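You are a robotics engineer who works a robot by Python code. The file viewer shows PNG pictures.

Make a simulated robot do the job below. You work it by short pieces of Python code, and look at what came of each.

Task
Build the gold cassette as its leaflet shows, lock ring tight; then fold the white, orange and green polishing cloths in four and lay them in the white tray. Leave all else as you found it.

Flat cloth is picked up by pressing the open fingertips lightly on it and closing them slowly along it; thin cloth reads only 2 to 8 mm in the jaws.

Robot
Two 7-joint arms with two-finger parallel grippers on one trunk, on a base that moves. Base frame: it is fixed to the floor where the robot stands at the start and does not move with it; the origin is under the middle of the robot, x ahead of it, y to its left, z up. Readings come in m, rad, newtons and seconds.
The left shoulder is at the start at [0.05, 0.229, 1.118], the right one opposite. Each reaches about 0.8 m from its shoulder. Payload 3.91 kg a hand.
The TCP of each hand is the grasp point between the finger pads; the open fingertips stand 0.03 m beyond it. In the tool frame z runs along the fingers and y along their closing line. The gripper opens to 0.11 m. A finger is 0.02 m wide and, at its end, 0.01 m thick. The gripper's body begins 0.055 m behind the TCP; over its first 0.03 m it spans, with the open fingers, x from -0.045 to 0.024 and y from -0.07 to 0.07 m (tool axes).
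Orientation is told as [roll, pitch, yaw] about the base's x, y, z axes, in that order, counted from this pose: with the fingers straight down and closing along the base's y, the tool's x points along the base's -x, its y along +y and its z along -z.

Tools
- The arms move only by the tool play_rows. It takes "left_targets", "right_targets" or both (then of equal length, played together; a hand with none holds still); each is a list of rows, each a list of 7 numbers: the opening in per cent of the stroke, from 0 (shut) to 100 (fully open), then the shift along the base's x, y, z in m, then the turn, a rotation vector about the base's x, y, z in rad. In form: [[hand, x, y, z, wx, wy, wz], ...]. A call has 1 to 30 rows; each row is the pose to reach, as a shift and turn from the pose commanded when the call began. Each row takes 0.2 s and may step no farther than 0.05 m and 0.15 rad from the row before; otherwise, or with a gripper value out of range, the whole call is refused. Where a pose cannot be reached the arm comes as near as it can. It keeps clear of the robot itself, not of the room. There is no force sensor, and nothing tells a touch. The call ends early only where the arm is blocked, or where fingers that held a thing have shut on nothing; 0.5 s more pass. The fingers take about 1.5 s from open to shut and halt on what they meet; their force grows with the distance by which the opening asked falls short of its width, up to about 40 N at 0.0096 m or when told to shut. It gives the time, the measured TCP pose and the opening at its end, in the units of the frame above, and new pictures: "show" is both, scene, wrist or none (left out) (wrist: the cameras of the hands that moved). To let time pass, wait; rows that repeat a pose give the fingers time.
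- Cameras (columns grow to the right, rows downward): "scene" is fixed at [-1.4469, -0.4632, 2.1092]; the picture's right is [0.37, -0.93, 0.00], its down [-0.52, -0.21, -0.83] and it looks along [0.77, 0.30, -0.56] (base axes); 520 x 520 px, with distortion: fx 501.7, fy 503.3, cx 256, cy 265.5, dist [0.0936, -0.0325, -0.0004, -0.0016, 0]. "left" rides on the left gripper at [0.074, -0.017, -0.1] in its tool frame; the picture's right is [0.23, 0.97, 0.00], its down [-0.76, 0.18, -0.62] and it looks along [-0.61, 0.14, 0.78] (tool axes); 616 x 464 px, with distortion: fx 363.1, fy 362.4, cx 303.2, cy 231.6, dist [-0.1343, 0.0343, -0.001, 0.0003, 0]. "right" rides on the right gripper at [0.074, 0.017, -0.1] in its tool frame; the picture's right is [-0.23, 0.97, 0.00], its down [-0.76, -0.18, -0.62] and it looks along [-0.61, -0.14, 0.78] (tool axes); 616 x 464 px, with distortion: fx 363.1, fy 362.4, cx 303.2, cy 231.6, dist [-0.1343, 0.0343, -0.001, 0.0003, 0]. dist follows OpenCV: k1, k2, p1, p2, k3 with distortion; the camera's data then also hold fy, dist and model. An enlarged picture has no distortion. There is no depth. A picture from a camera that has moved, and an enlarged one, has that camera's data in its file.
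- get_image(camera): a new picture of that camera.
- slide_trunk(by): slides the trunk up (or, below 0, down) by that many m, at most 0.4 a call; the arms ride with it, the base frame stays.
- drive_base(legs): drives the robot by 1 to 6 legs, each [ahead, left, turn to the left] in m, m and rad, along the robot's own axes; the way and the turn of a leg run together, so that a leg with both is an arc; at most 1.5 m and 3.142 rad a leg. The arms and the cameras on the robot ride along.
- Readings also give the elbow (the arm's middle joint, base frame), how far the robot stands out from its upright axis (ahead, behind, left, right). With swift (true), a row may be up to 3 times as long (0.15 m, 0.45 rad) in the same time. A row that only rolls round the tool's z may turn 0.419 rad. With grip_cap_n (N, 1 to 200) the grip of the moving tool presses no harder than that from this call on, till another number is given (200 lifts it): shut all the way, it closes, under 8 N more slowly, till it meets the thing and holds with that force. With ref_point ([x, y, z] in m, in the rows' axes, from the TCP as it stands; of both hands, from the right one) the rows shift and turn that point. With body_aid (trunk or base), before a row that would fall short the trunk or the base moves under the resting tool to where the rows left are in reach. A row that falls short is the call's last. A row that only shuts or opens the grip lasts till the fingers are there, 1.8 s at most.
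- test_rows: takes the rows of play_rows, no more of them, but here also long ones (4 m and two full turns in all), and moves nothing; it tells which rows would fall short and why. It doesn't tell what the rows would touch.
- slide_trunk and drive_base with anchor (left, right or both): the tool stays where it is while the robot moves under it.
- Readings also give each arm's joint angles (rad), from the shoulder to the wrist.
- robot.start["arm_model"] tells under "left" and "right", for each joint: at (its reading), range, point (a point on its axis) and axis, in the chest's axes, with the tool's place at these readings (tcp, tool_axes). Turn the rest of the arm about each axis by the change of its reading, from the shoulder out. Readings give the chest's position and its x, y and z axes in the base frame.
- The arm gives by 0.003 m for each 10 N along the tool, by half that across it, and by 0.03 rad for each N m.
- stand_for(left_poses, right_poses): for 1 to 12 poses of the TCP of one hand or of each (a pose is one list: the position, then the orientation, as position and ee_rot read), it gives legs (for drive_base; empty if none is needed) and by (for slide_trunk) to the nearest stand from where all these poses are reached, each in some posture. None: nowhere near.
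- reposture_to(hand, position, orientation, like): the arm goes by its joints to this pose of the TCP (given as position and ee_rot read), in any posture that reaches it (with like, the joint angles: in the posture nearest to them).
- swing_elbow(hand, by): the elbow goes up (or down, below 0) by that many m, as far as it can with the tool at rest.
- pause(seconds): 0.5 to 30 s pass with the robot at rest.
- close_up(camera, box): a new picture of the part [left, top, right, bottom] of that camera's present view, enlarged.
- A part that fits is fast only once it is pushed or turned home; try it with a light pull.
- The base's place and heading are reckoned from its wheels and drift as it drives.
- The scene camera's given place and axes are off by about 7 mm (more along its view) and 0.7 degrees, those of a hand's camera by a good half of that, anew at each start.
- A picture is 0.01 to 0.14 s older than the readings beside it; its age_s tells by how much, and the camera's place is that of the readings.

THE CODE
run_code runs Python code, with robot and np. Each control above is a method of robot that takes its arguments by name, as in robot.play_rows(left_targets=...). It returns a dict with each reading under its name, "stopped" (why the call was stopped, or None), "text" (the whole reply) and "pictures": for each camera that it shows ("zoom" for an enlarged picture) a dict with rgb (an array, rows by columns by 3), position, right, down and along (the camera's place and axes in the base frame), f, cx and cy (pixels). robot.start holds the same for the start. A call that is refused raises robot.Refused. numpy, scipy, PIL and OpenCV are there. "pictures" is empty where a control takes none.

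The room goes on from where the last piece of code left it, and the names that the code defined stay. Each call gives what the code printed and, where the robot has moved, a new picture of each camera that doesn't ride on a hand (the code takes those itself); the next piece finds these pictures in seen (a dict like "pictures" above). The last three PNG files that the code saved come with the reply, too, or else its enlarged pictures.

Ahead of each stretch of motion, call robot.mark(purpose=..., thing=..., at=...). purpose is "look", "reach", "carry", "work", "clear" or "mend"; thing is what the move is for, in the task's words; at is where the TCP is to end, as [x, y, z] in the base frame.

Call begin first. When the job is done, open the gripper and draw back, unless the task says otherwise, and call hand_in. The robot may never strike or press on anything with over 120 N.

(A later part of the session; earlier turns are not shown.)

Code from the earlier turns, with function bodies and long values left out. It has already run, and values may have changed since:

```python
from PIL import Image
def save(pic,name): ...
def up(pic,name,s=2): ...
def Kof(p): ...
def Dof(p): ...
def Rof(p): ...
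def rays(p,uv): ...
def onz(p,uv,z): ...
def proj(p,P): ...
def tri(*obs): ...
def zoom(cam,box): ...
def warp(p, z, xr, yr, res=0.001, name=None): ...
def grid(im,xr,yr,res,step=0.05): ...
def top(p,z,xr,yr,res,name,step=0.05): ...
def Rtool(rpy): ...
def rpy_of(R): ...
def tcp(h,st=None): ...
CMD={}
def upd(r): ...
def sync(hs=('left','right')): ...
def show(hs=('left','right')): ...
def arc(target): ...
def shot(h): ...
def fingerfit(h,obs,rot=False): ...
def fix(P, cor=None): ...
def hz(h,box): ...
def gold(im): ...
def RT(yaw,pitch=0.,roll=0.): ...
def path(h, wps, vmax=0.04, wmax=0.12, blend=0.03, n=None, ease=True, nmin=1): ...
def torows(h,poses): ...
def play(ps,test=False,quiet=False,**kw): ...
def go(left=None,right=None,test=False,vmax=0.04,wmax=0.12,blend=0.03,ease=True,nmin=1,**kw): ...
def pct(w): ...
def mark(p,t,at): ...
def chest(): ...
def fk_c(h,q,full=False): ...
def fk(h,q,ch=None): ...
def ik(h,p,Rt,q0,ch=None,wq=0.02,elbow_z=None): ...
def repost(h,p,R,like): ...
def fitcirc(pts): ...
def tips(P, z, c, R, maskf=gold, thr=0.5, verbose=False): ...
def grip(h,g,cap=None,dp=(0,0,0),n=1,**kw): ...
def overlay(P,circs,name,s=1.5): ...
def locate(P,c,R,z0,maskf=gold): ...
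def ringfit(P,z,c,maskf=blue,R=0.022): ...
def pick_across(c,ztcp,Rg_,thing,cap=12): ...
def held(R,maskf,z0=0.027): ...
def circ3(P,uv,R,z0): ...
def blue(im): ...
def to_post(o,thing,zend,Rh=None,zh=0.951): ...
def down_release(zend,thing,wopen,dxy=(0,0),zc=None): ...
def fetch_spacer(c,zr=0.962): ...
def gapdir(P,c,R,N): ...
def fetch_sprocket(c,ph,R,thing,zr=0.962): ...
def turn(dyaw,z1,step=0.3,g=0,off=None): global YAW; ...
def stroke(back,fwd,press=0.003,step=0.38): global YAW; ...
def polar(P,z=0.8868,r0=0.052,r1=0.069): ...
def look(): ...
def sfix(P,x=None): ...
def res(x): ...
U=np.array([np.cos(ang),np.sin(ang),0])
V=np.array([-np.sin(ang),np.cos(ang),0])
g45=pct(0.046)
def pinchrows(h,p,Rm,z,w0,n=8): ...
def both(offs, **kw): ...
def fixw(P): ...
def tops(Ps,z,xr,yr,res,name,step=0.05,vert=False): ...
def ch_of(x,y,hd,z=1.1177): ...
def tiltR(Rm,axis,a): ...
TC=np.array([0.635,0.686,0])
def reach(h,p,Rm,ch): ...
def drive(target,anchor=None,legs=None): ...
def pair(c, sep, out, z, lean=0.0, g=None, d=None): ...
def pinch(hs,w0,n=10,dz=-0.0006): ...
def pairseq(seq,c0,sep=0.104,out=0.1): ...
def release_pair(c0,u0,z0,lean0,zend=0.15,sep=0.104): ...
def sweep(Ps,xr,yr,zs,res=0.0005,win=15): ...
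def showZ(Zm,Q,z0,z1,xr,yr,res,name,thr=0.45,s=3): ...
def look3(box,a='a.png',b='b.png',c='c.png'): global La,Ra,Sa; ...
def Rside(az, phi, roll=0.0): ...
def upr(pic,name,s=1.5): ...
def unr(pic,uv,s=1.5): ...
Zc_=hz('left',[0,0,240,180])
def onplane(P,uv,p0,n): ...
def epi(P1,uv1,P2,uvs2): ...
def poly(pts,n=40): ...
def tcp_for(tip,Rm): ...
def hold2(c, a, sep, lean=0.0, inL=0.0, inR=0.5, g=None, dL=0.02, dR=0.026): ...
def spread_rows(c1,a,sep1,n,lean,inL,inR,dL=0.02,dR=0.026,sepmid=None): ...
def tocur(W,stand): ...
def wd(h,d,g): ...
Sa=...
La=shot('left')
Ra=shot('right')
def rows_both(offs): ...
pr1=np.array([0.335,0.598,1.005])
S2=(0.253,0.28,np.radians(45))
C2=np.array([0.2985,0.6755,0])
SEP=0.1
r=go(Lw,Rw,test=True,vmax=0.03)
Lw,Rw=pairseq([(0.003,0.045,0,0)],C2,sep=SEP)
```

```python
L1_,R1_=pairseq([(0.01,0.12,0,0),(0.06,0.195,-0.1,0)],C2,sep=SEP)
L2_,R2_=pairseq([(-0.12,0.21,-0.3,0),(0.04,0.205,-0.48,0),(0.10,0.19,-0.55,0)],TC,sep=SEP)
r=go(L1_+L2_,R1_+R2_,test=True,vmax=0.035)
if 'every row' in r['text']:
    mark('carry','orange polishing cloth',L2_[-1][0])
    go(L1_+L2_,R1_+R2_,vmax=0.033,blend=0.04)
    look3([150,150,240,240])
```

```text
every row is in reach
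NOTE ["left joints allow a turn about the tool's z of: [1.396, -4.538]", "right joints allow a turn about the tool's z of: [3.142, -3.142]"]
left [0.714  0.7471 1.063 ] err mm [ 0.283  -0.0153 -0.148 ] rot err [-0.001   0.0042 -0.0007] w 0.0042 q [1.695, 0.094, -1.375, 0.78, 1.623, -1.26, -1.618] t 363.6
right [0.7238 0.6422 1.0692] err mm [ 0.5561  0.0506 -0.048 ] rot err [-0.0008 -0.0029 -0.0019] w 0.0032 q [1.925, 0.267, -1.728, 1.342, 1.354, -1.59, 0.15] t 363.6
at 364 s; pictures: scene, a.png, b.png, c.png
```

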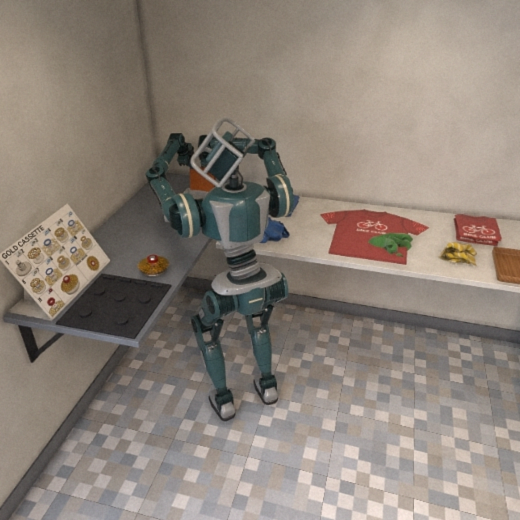

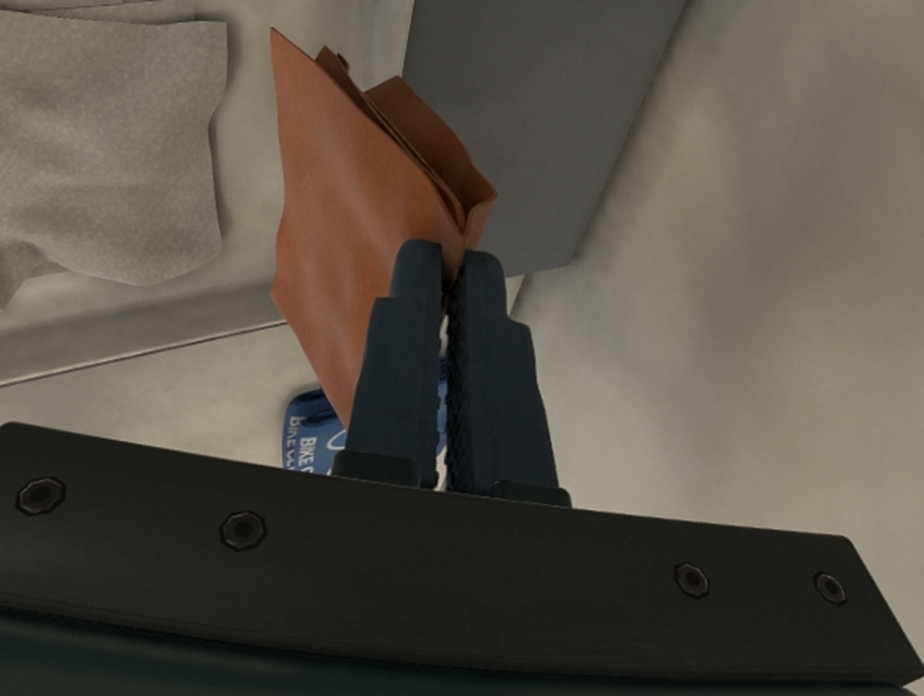

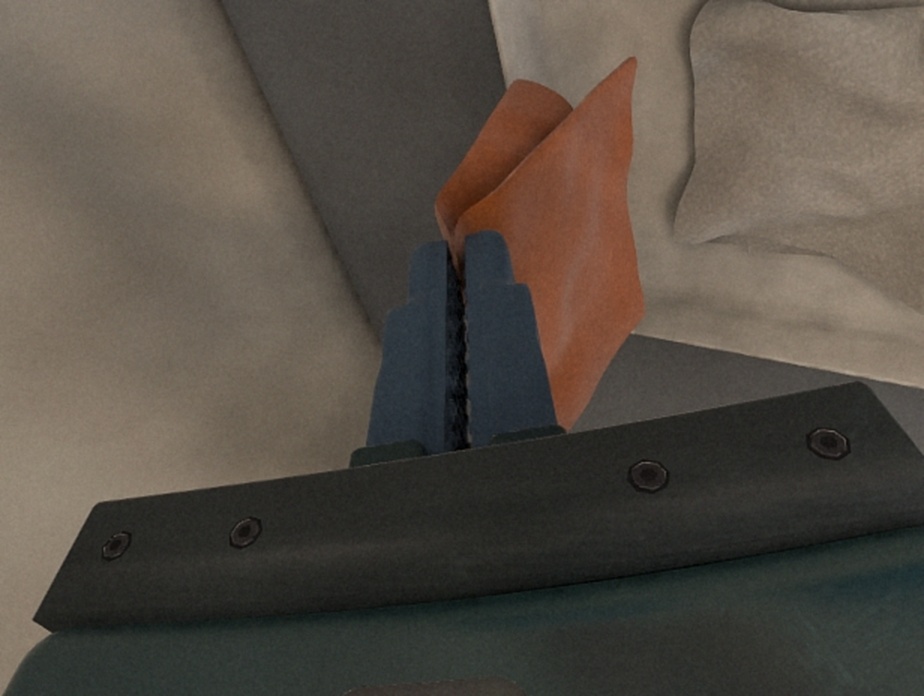

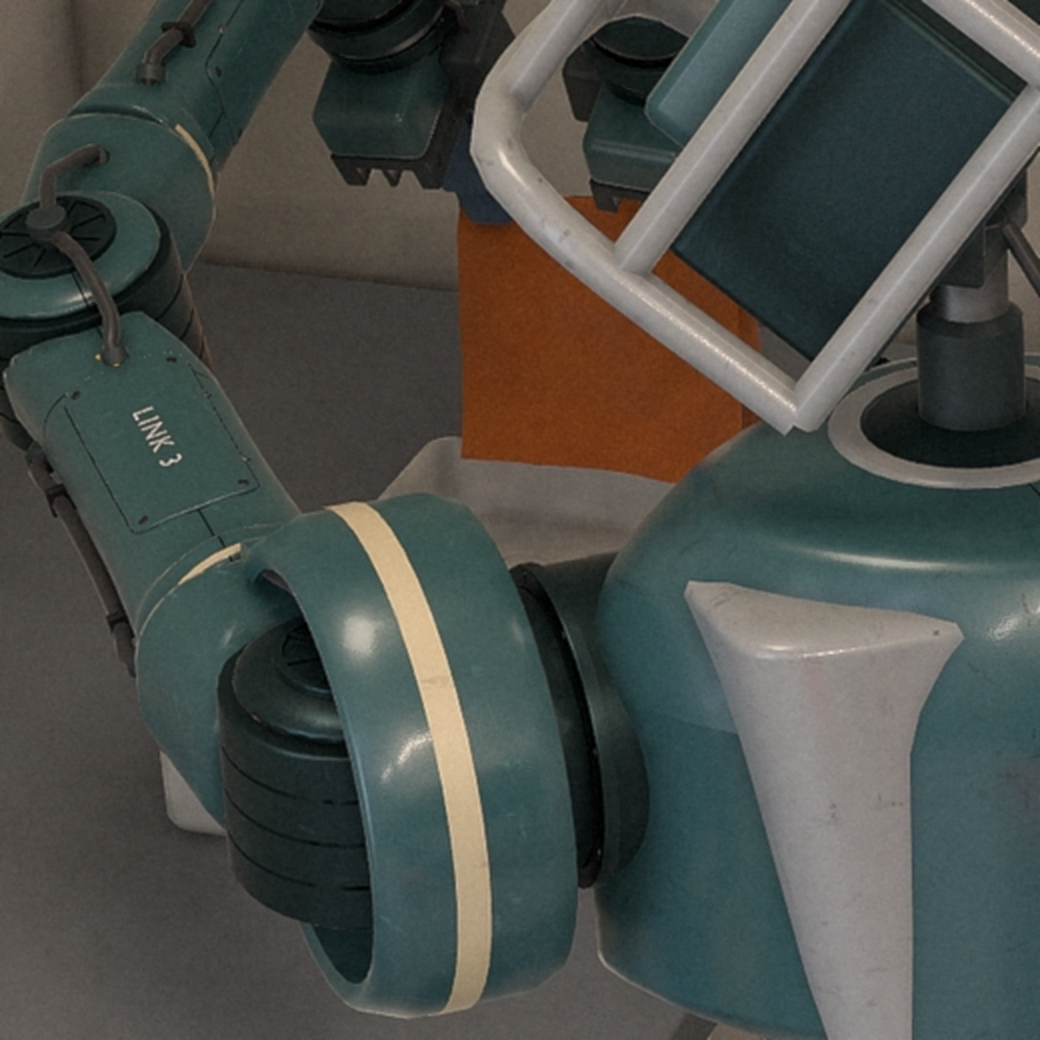

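```python
Lf,Rf=fixw(La),fixw(Ra)
print('near layer, far corner',tri((Lf,np.array([272,28])/1.5),(Rf,np.array([644,316])/1.5)),tri((Lf,np.array([272,28])/1.5),(sfix(Sa),np.array([462,458])/2)))
print('near layer, near corner',tri((Lf,np.array([272,295])/1.5),(Rf,np.array([636,58])/1.5)))
print('white far corner',tri((Lf,np.array([226,23])/1.5),(Rf,np.array([674,236])/1.5)))
print('white near corner',tri((Lf,np.array([220,255])/1.5),(Rf,np.array([707,2])/1.5)))
tops([La,Ra],0.862,(0.55,0.82),(0.56,0.82),0.0004,'c.png',0.02)
```

```text
near layer, far corner (array([0.714 , 0.7689, 0.9165]), array([0.0014, 0.0014])) (array([0.7184, 0.7662, 0.9107]), array([0.0015, 0.0015]))
near layer, near corner (array([0.7312, 0.6351, 0.9095]), array([0.0013, 0.0013]))
white far corner (array([0.7123, 0.7537, 0.86  ]), array([0., 0.]))
white near corner (array([0.7149, 0.6264, 0.8596]), array([0.0022, 0.0022]))
at 364 s; pictures: c.png
```

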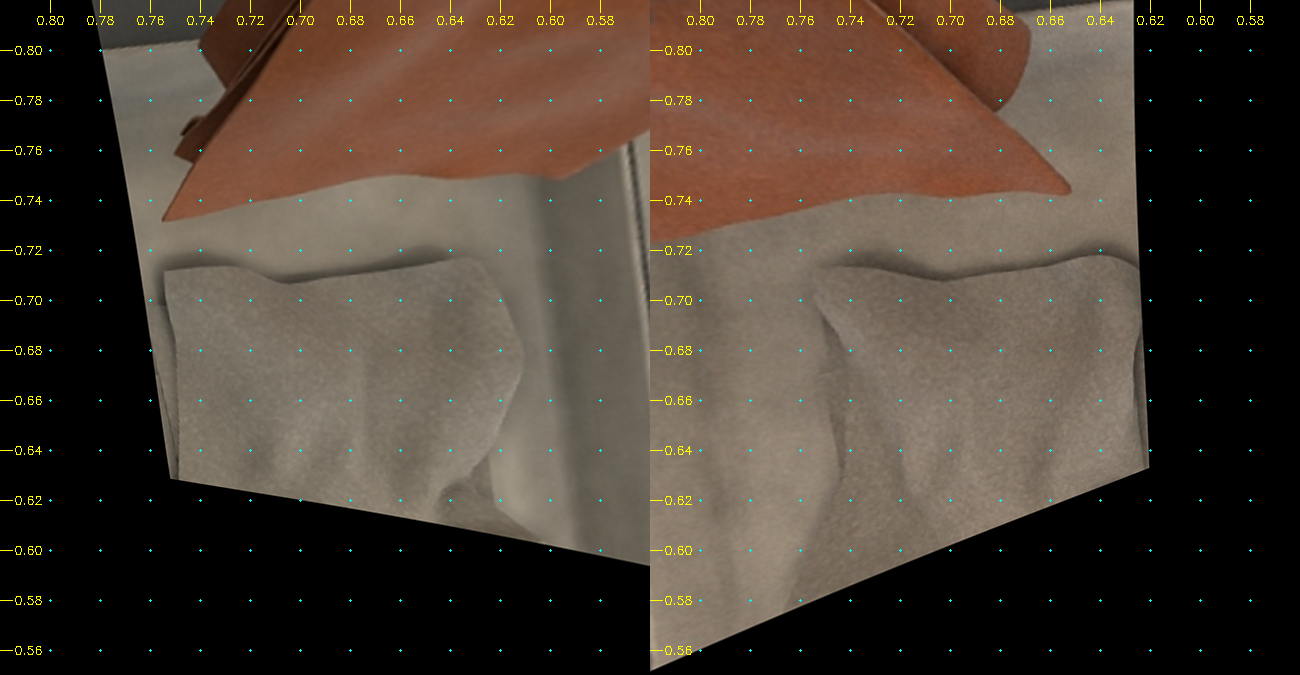

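```python
Zl=hz('left',[0,0,200,230]);Zr_=hz('right',[430,0,616,230])
xr=(0.58,0.75);yr=(0.60,0.78)
Zm,Q=sweep([fixw(Zl),fixw(Zr_)],xr,yr,np.arange(0.845,0.895,0.001),0.0005,19)
showZ(Zm,Q,0.845,0.89,xr,yr,0.0005,'a.png',thr=0.3)
```

```text
at 364 s; pictures: a.png
```

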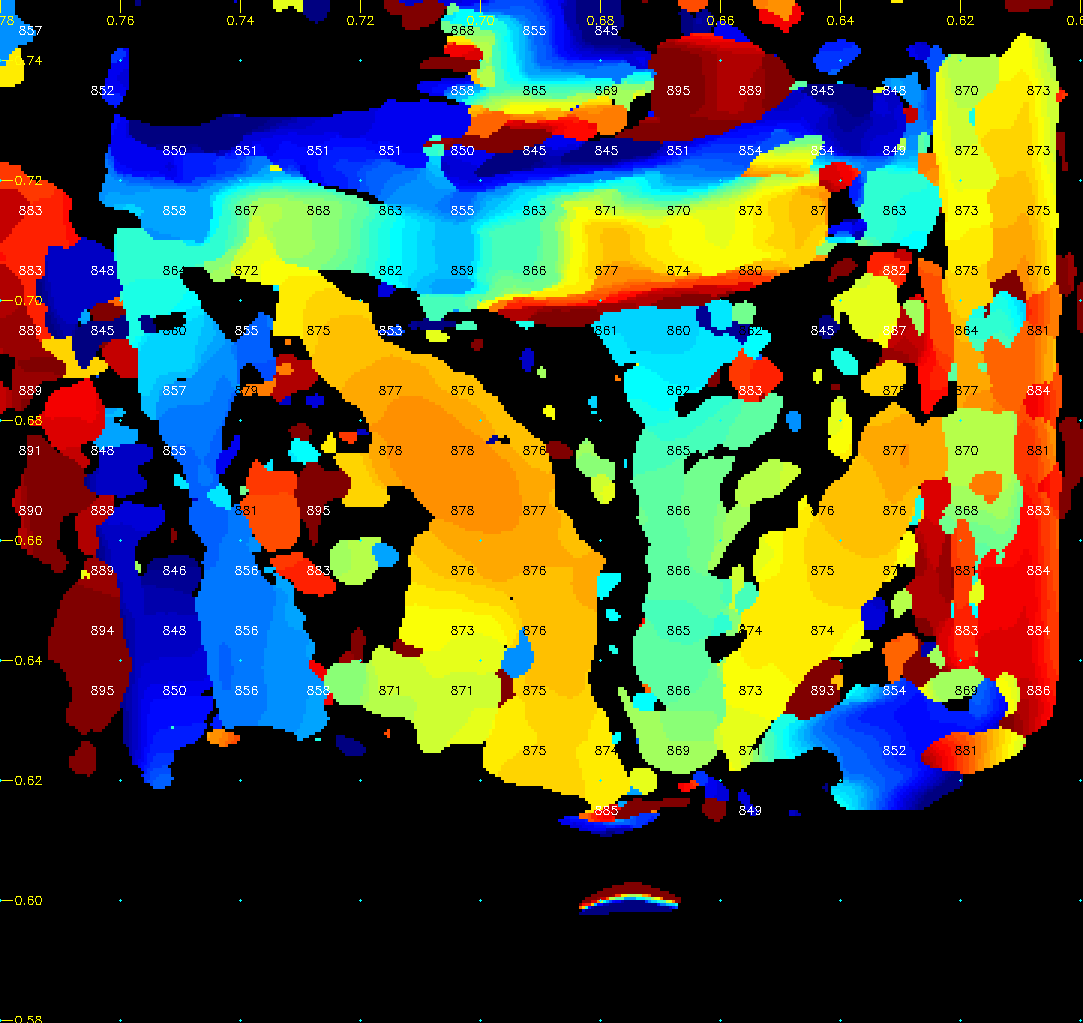

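```python
TO=TC-0.007*V
Lw,Rw=pairseq([(0.104,0.152,-0.55,0),(0.072,0.128,-0.52,0),(0.03,0.092,-0.47,0),(-0.015,0.05,-0.40,0),(-0.036,0.037,-0.38,0)],TO,sep=SEP)
r=go(Lw,Rw,test=True,vmax=0.02)
if 'every row' in r['text']:
    mark('carry','orange polishing cloth',Lw[-1][0])
    go(Lw,Rw,vmax=0.018,blend=0.008)
    look3([150,160,240,250])
```

```text
every row is in reach
NOTE ["left joints allow a turn about the tool's z of: [1.571, -4.363]", "right joints allow a turn about the tool's z of: [2.618, -3.491]"]
left [0.5834 0.7274 0.9125] err mm [-0.1925  0.3076  0.0792] rot err [-0.0008 -0.0063  0.0031] w 0.0042 q [1.48, 0.527, -1.524, 1.506, 1.489, -1.169, -1.314] t 367.3
right [0.5936 0.6227 0.9184] err mm [ 0.4806  0.5735 -0.1208] rot err [-0.0015 -0.0025 -0.0007] w 0.0032 q [1.688, 0.188, -1.77, 1.635, 1.3, -1.517, 0.586] t 367.3
at 368 s; pictures: scene, a.png, b.png, c.png
```

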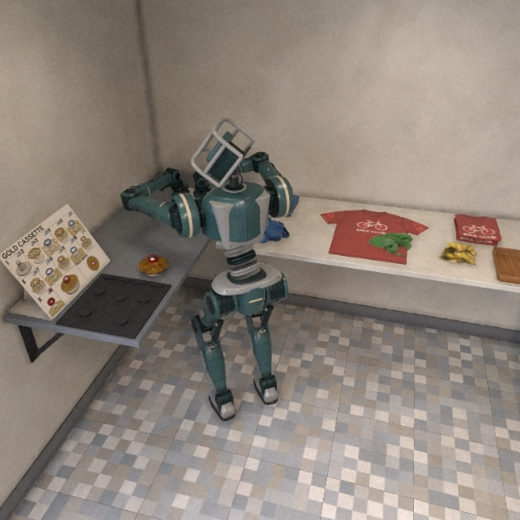

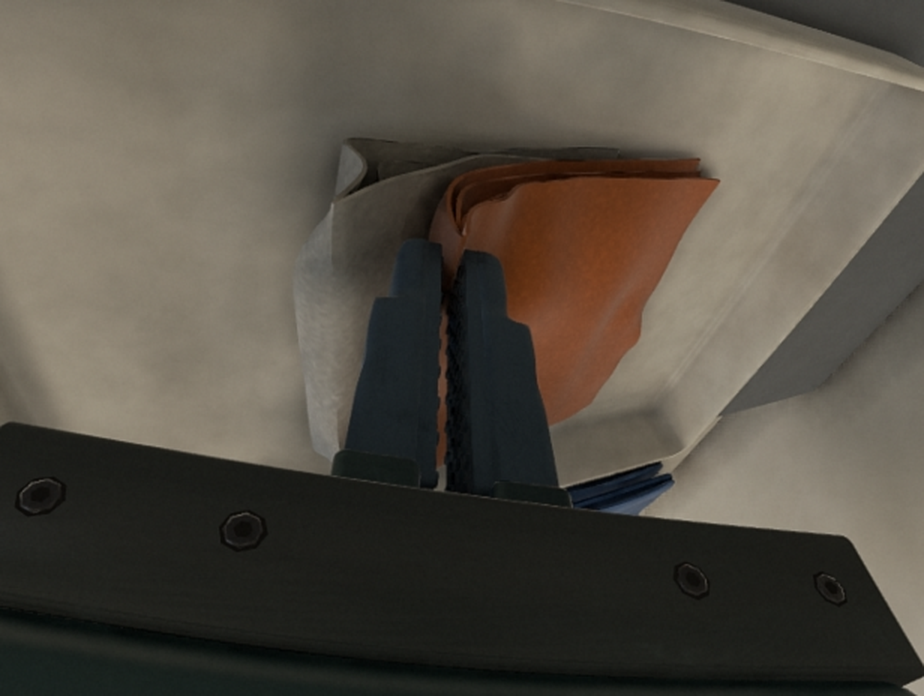

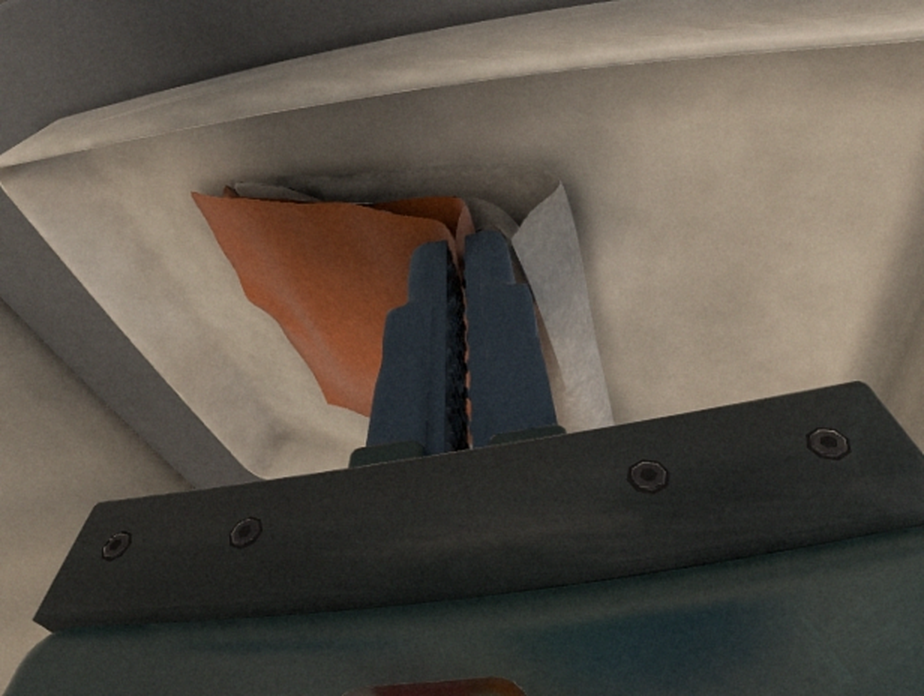

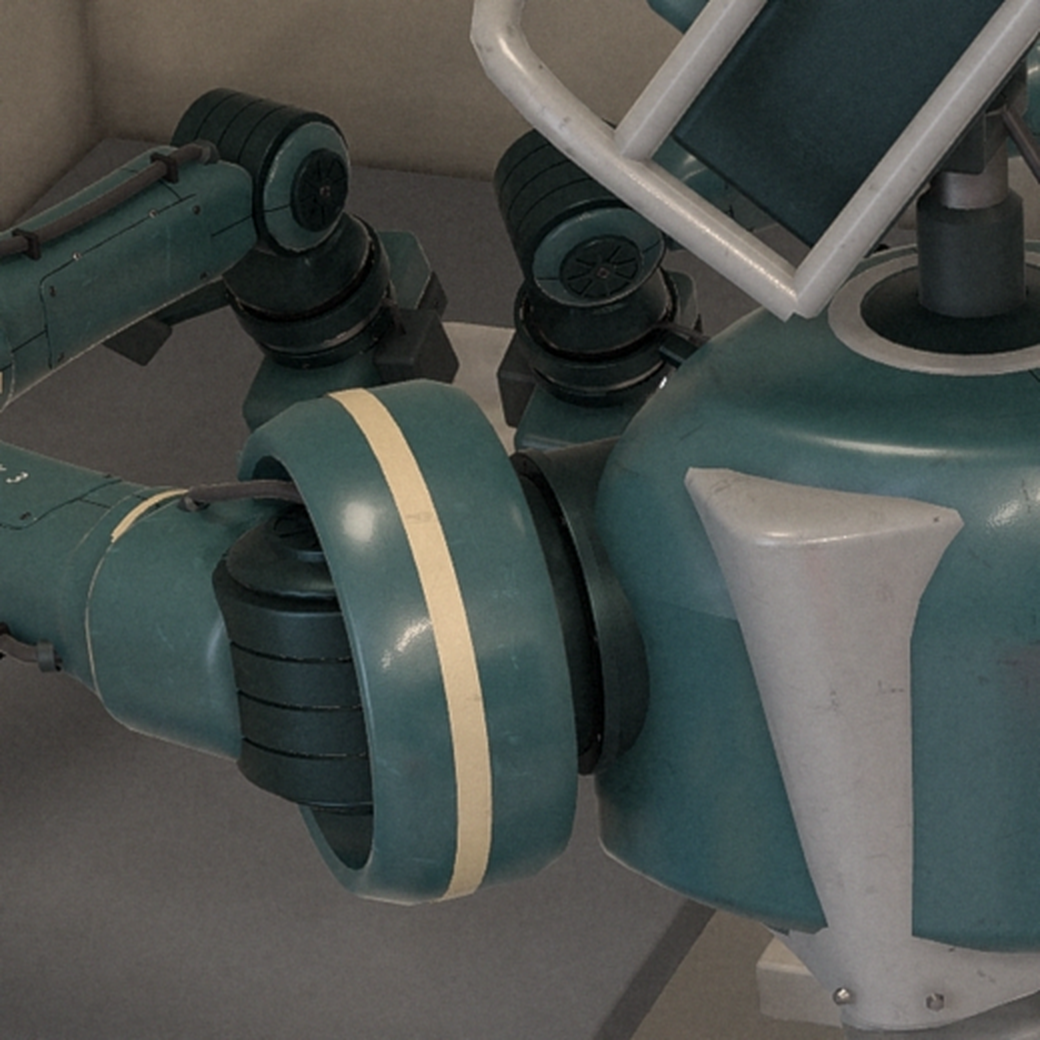

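```python
Z=hz('left',[180,70,340,200]);up(Z,'a.png',1.5)
Z2=hz('right',[270,90,430,220]);up(Z2,'b.png',1.5)
Z3=hz('left',[370,70,500,170]);up(Z3,'c.png',1.5)
Lf,Rf=fixw(La),fixw(Ra)
for uv in [(345,138),(333,203),(297,280),(617,148)]: print(uv,onz(Lf,np.array(uv)/1.5,0.853),onz(Lf,np.array(uv)/1.5,0.87))
for uv in [(560,183),(513,235),(610,420)]: print(uv,onz(Rf,np.array(uv)/1.5,0.853),onz(Rf,np.array(uv)/1.5,0.87))
```

```text
(345, 138) [0.5709 0.7458 0.853 ] [0.5656 0.7534 0.87  ]
(333, 203) [0.5715 0.7261 0.853 ] [0.5661 0.7362 0.87  ]
(297, 280) [0.5652 0.6979 0.853 ] [0.5607 0.7116 0.87  ]
(617, 148) [0.6591 0.7572 0.853 ] [0.6426 0.7633 0.87  ]
(560, 183) [0.5852 0.6177 0.853 ] [0.5815 0.6075 0.87  ]
(513, 235) [0.6011 0.6383 0.853 ] [0.5954 0.6257 0.87  ]
(610, 420) [0.5633 0.7296 0.853 ] [0.5622 0.7061 0.87  ]
at 373 s; pictures: a.png, b.png, c.png
```

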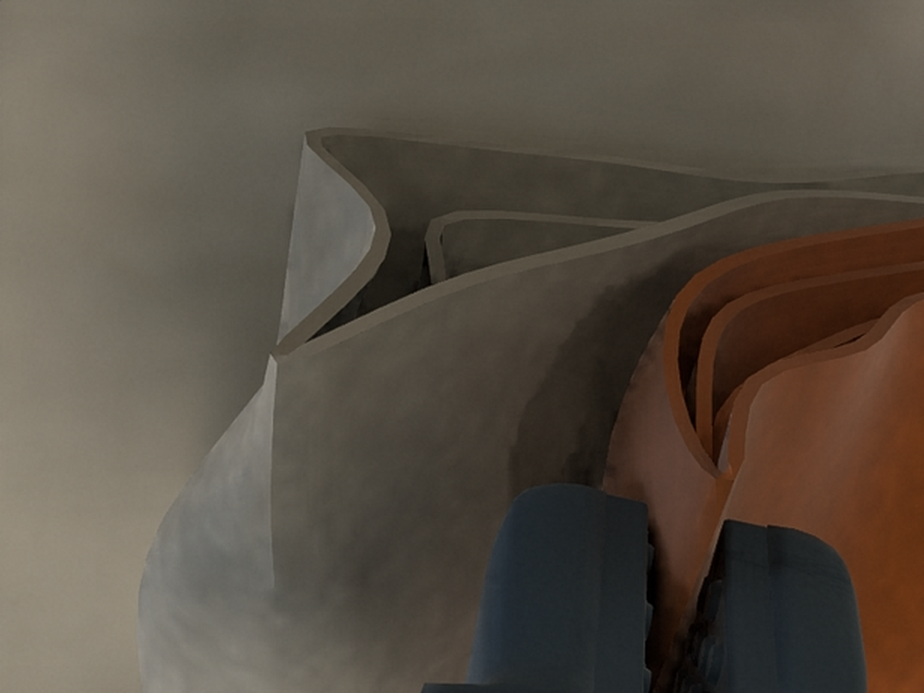

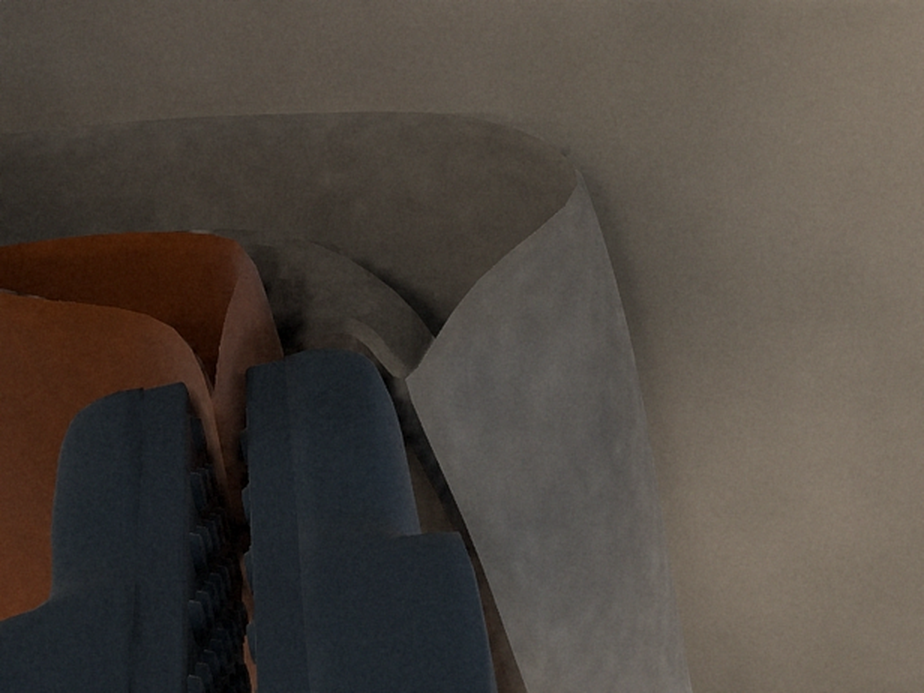

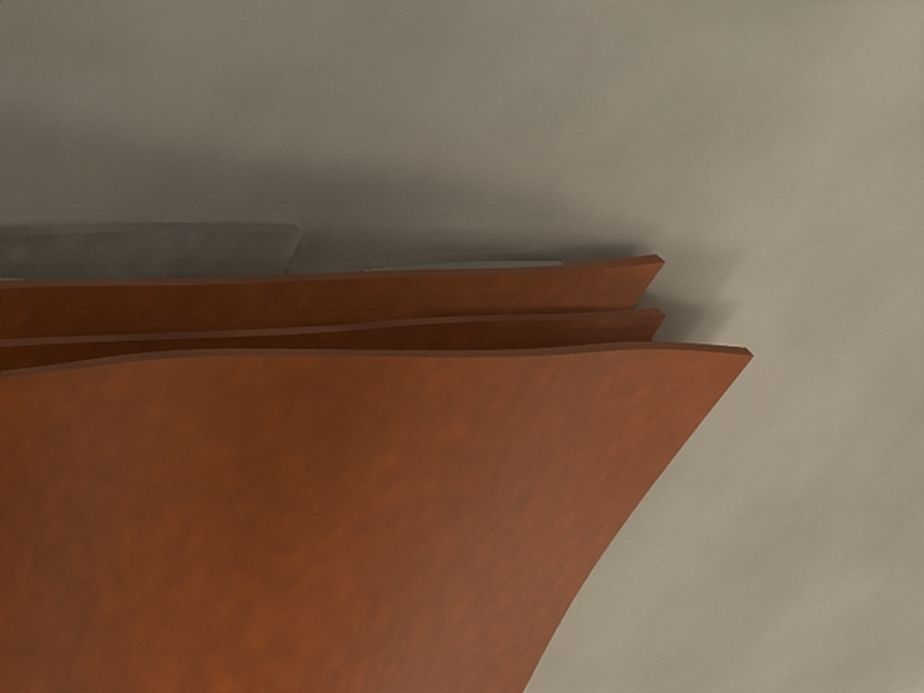

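```python
Z=hz('left',[320,65,424,143]);
def upb(P,name,s=1.5,g=0.6):
    a=np.asarray(P['rgb']).astype(float);lo,hi=np.percentile(a,[0.5,99.5]);a=np.clip((a-lo)/(hi-lo),0,1)**g*255
    im=Image.fromarray(a.astype(np.uint8));im.resize((int(im.width*s),int(im.height*s)),Image.LANCZOS).save(name)
upb(Z,'a.png',g=0.8)
Z2=hz('right',[130,85,290,175]);upb(Z2,'b.png',g=0.8)
Z3=hz('left',[215,60,470,160]);upb(Z3,'c.png',2,g=0.8)
```

```text
at 373 s; pictures: a.png, b.png, c.png
```

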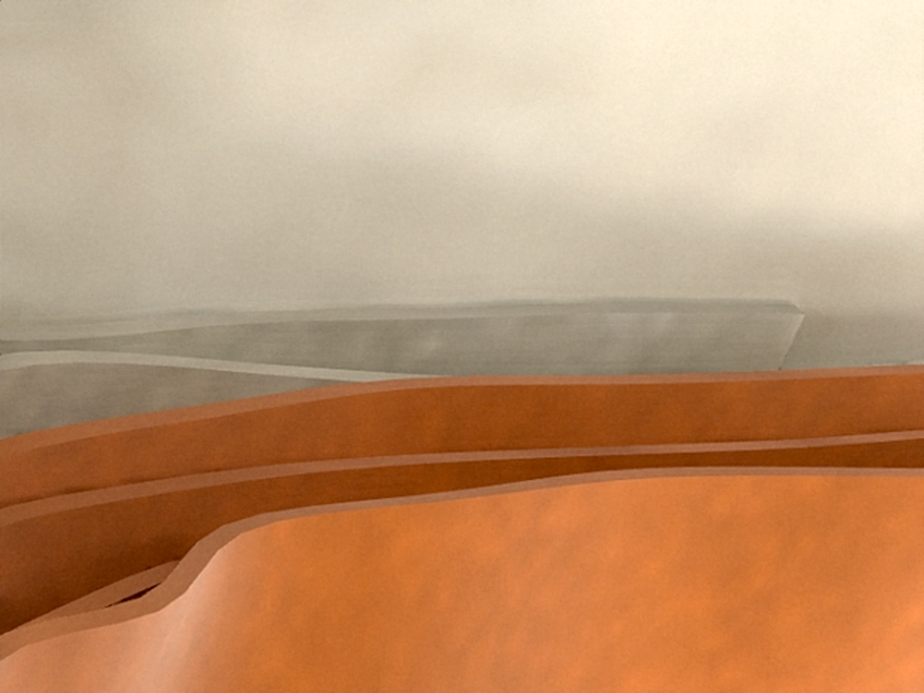

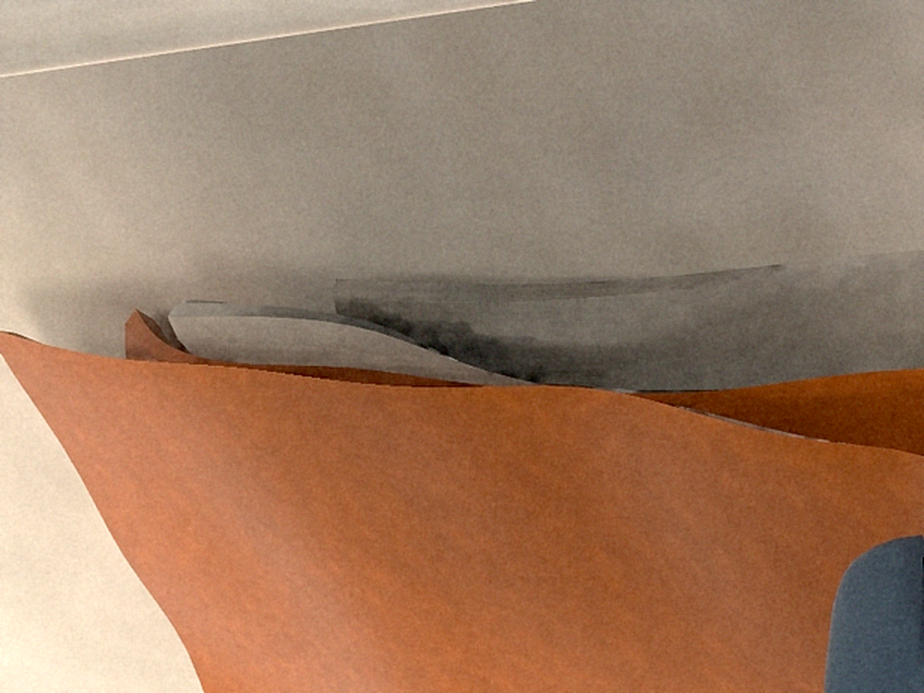

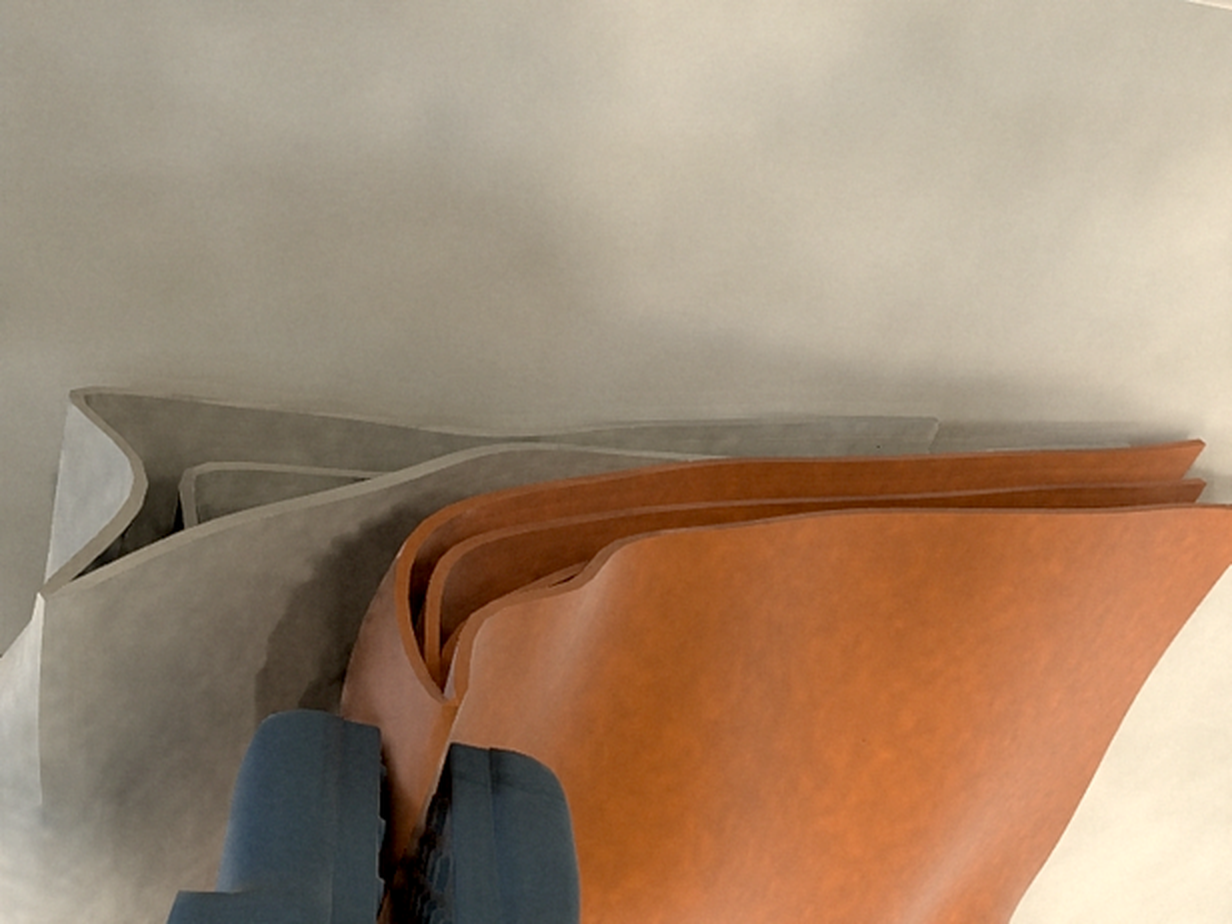

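```python
A=fixw(Z3);B=fixw(Z2)
for z in (0.85,0.855,0.86):
    print(z,'far lower',onz(A,np.array([938,420])/2,z),'far upper',onz(A,np.array([1128,445])/2,z),'fold foot',onz(A,np.array([75,392])/2,z))
    print(z,'near lower',onz(B,np.array([337,280])/1.5,z),'near upper',onz(B,np.array([178,305])/1.5,z))
for z in (0.87,0.88,0.89): print(z,'peak',onz(A,np.array([42,597])/2,z))
for z in (0.862,0.87): print('orange far',onz(A,np.array([1203,443])/2,z),onz(Lf,np.array([719,181])/1.5,z),'near',onz(B,np.array([135,310])/1.5,z),onz(Rf,np.array([191,192])/1.5,z))
```

```text
0.85 far lower [0.6632 0.7558 0.85  ] far upper [0.6915 0.7572 0.85  ] fold foot [0.5719 0.7441 0.85  ]
0.85 near lower [0.6915 0.6225 0.85  ] near upper [0.7138 0.6267 0.85  ]
0.855 far lower [0.6583 0.7576 0.855 ] far upper [0.6856 0.759  0.855 ] fold foot [0.5703 0.7463 0.855 ]
0.855 near lower [0.6868 0.6194 0.855 ] near upper [0.7083 0.6235 0.855 ]
0.86 far lower [0.6534 0.7594 0.86  ] far upper [0.6796 0.7607 0.86  ] fold foot [0.5688 0.7485 0.86  ]
0.86 near lower [0.682  0.6163 0.86  ] near upper [0.7028 0.6202 0.86  ]
0.87 peak [0.5662 0.736  0.87  ]
0.88 peak [0.5631 0.742  0.88  ]
0.89 peak [0.5599 0.7479 0.89  ]
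orange far [0.6874 0.7632 0.862 ] [0.7035 0.7572 0.862 ] near [0.7064 0.6199 0.862 ] [0.727  0.6238 0.862 ]
orange far [0.6772 0.7659 0.87  ] [0.6923 0.7603 0.87  ] near [0.6973 0.6146 0.87  ] [0.7166 0.6183 0.87  ]
at 373 s; pictures: none, as the robot has not moved
```

```python
ps={'left':[],'right':[]}
u0,z0,l0=-0.036,0.037,-0.38
for du,dz,ln,w,ds in [(-0.002,-0.001,1,0.012,0),(-0.006,-0.004,1,0.022,0),(-0.012,-0.008,1,0.030,0),(-0.019,-0.012,1,0.036,0),(-0.026,-0.015,0.95,0.042,0),(-0.031,-0.017,0.9,0.046,0)]:
    W=pair(TO+(u0+du)*U,SEP+ds,0.1,z0+dz,lean=l0*ln,g=pct(w))
    for h in ps: ps[h].append(W[h])
mark('work','orange polishing cloth',ps['left'][-1][0])
play(ps)
La=shot('left');Ra=shot('right');upb(hz('left',[170,60,520,300]),'a.png',g=0.8);upb(hz('right',[100,80,450,320]),'b.png',g=0.8)
```

```text
NOTE ["left joints allow a turn about the tool's z of: [1.571, -4.363]", "right joints allow a turn about the tool's z of: [2.618, -3.665]"]
left [0.5538 0.7241 0.8959] err mm [-0.0017 -0.0189  0.0786] rot err [ 0.0033 -0.0012  0.0021] w 0.0464 q [1.459, 0.597, -1.543, 1.602, 1.47, -1.182, -1.285] t 374.5
right [0.5632 0.6188 0.9025] err mm [-0.1286 -0.3529  0.5786] rot err [0.0006 0.0017 0.0002] w 0.0464 q [1.662, 0.154, -1.777, 1.665, 1.309, -1.497, 0.66] t 374.5
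at 374 s; pictures: scene, a.png, b.png
```

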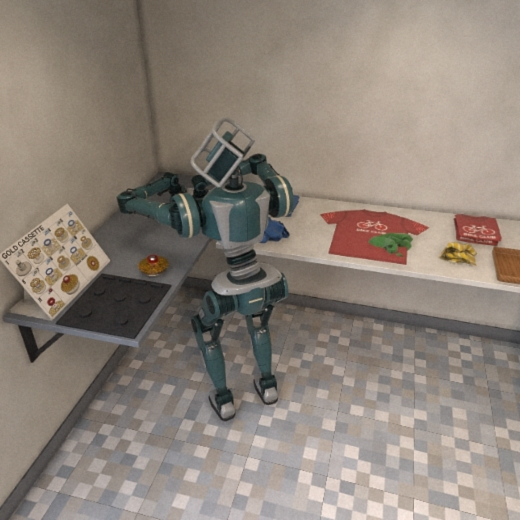

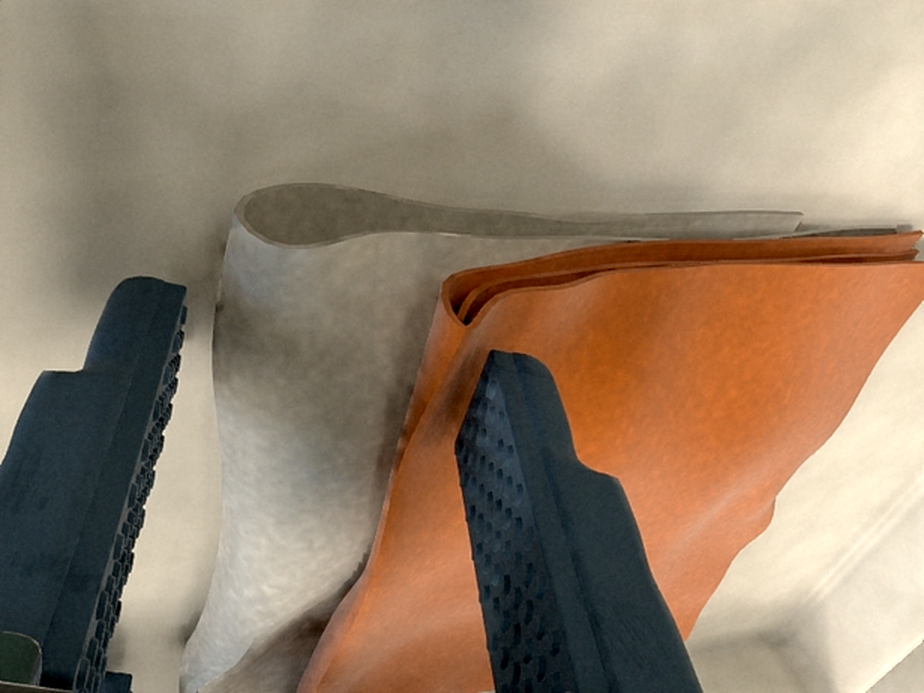

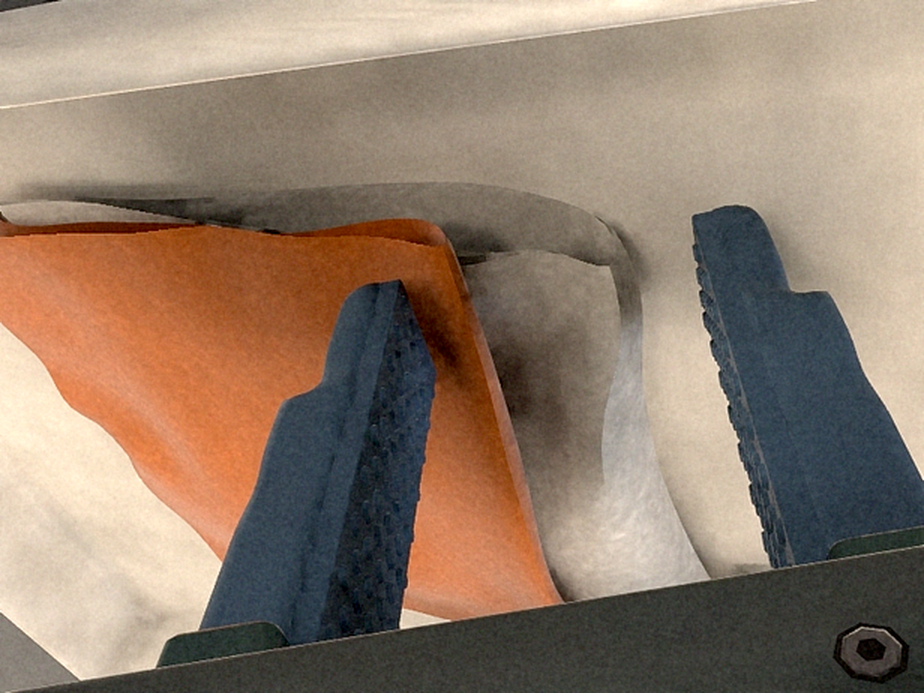

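```python
ps={'left':[],'right':[]}
for du,dz,ln,w,ds in [(-0.036,-0.018,0.8,0.042,0),(-0.043,-0.019,0.72,0.036,0),(-0.049,-0.018,0.65,0.034,0),(-0.052,-0.008,0.6,0.034,0),(-0.048,0.02,0.5,0.04,0.003),(-0.035,0.055,0.4,0.05,0.008),(-0.015,0.09,0.3,0.06,0.014),(0.008,0.115,0.2,0.07,0.02),(0.025,0.13,0.12,0.08,0.024),(0.033,0.135,0.08,0.085,0.026)]:
    W=pair(TO+(u0+du)*U,SEP+ds,0.1,z0+dz,lean=l0*ln,g=pct(w))
    for h in ps: ps[h].append(W[h])
mark('clear','orange polishing cloth',ps['left'][-1][0])
play(ps)
La=shot('left');Ra=shot('right');up(La,'a.png',1.5);up(Ra,'b.png',1.5)
tops([La,Ra],0.868,(0.46,0.82),(0.55,0.82),0.0004,'c.png',0.02)
```

```text
NOTE ["left joints allow a turn about the tool's z of: [1.396, -4.712]", "right joints allow a turn about the tool's z of: [2.793, -3.142]"]
left [0.6252 0.744  1.0494] err mm [-0.0526 -0.3152 -0.1363] rot err [-0.0006 -0.0045 -0.0052] w 0.085 q [1.768, 0.063, -1.504, 0.688, 1.742, -1.745, -1.625] t 377.0
right [0.6375 0.6134 1.0559] err mm [ 0.1381 -0.0778  0.2637] rot err [-0.002   0.0004 -0.0033] w 0.085 q [1.801, 0.335, -1.487, 1.407, 1.712, -1.672, 0.227] t 377.0
at 377 s; pictures: scene, a.png, b.png, c.png
```

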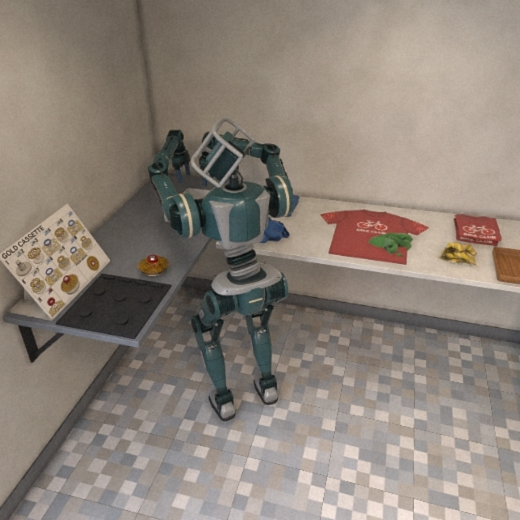

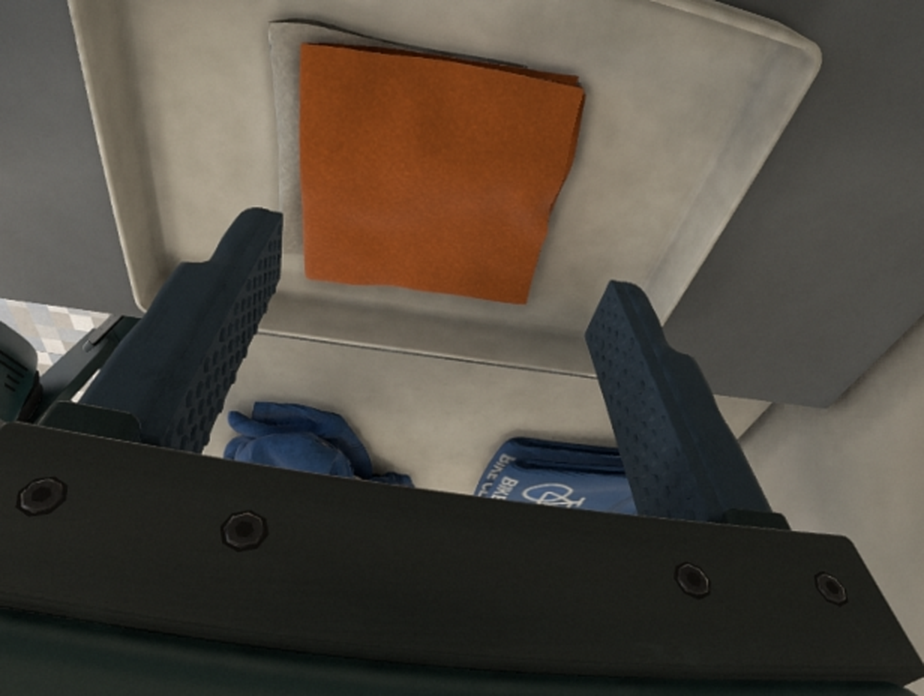

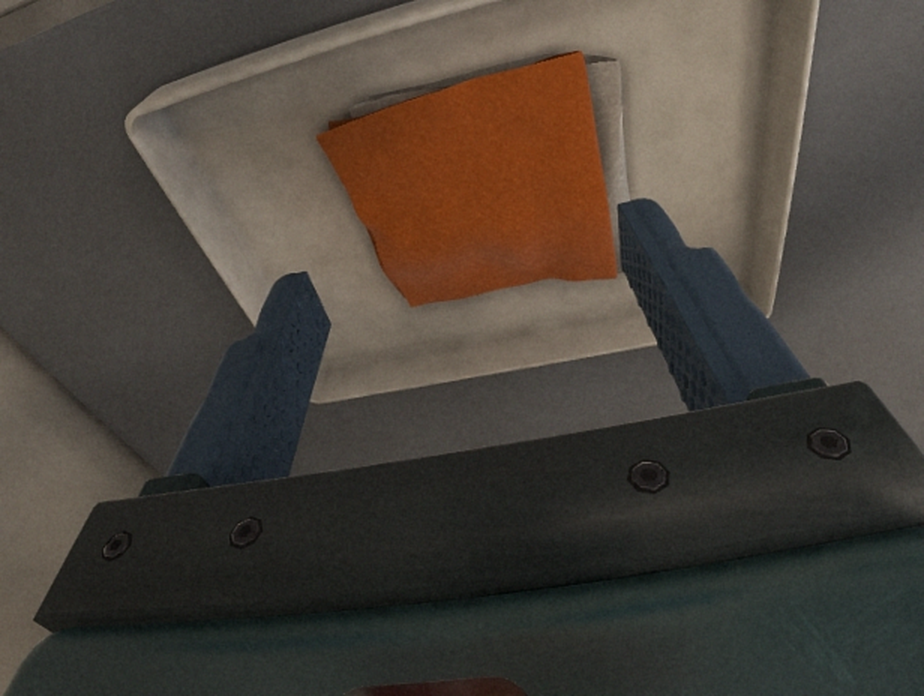

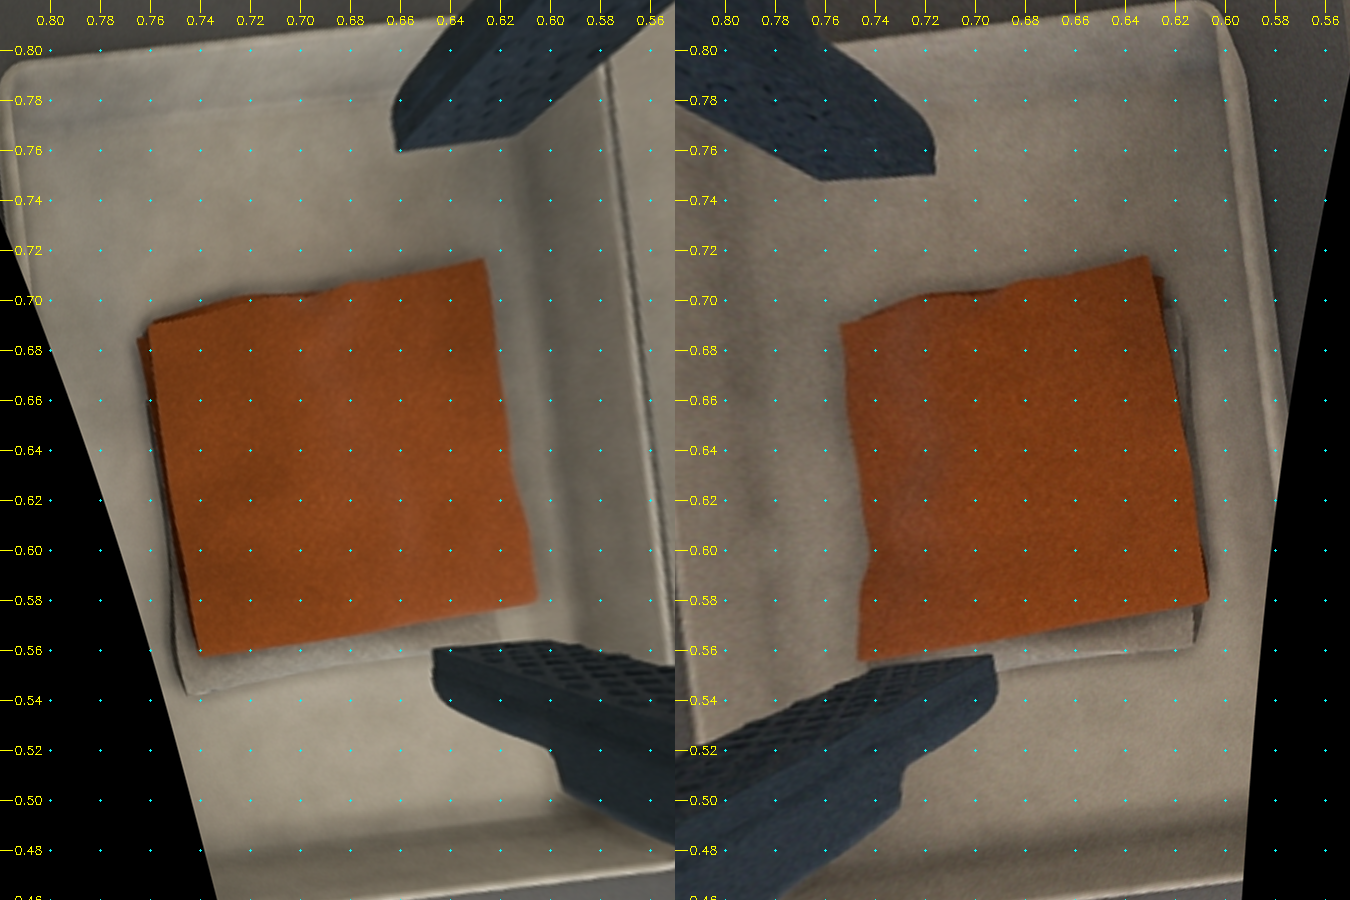

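```python
Sg=zoom('scene',[360,218,420,278]);up(Sg,'a.png',2)
upr(Zc_,'b.png',1.5)
for k in ['Zg','Ro1','Ro2','Zo']:
    P=globals()[k];print(k,np.round(P['position'],3),np.round(P['along'],2),P['f'])
tops([Sg],0.806,(0.55,0.95),(-0.5,-0.15),0.0005,'c.png',0.02)
```

```text
Zg [-1.447 -0.463  2.109] [ 0.77  0.3  -0.56] 4903.4
Ro1 [ 0.613 -0.068  1.102] [ 0.58  0.23 -0.78] 363.1
Ro2 [0.661 0.032 1.016] [ 0.44 -0.44 -0.78] 363.1
Zo [-1.447 -0.463  2.109] [ 0.77  0.3  -0.56] 5244.1
at 377 s; pictures: a.png, b.png, c.png
```

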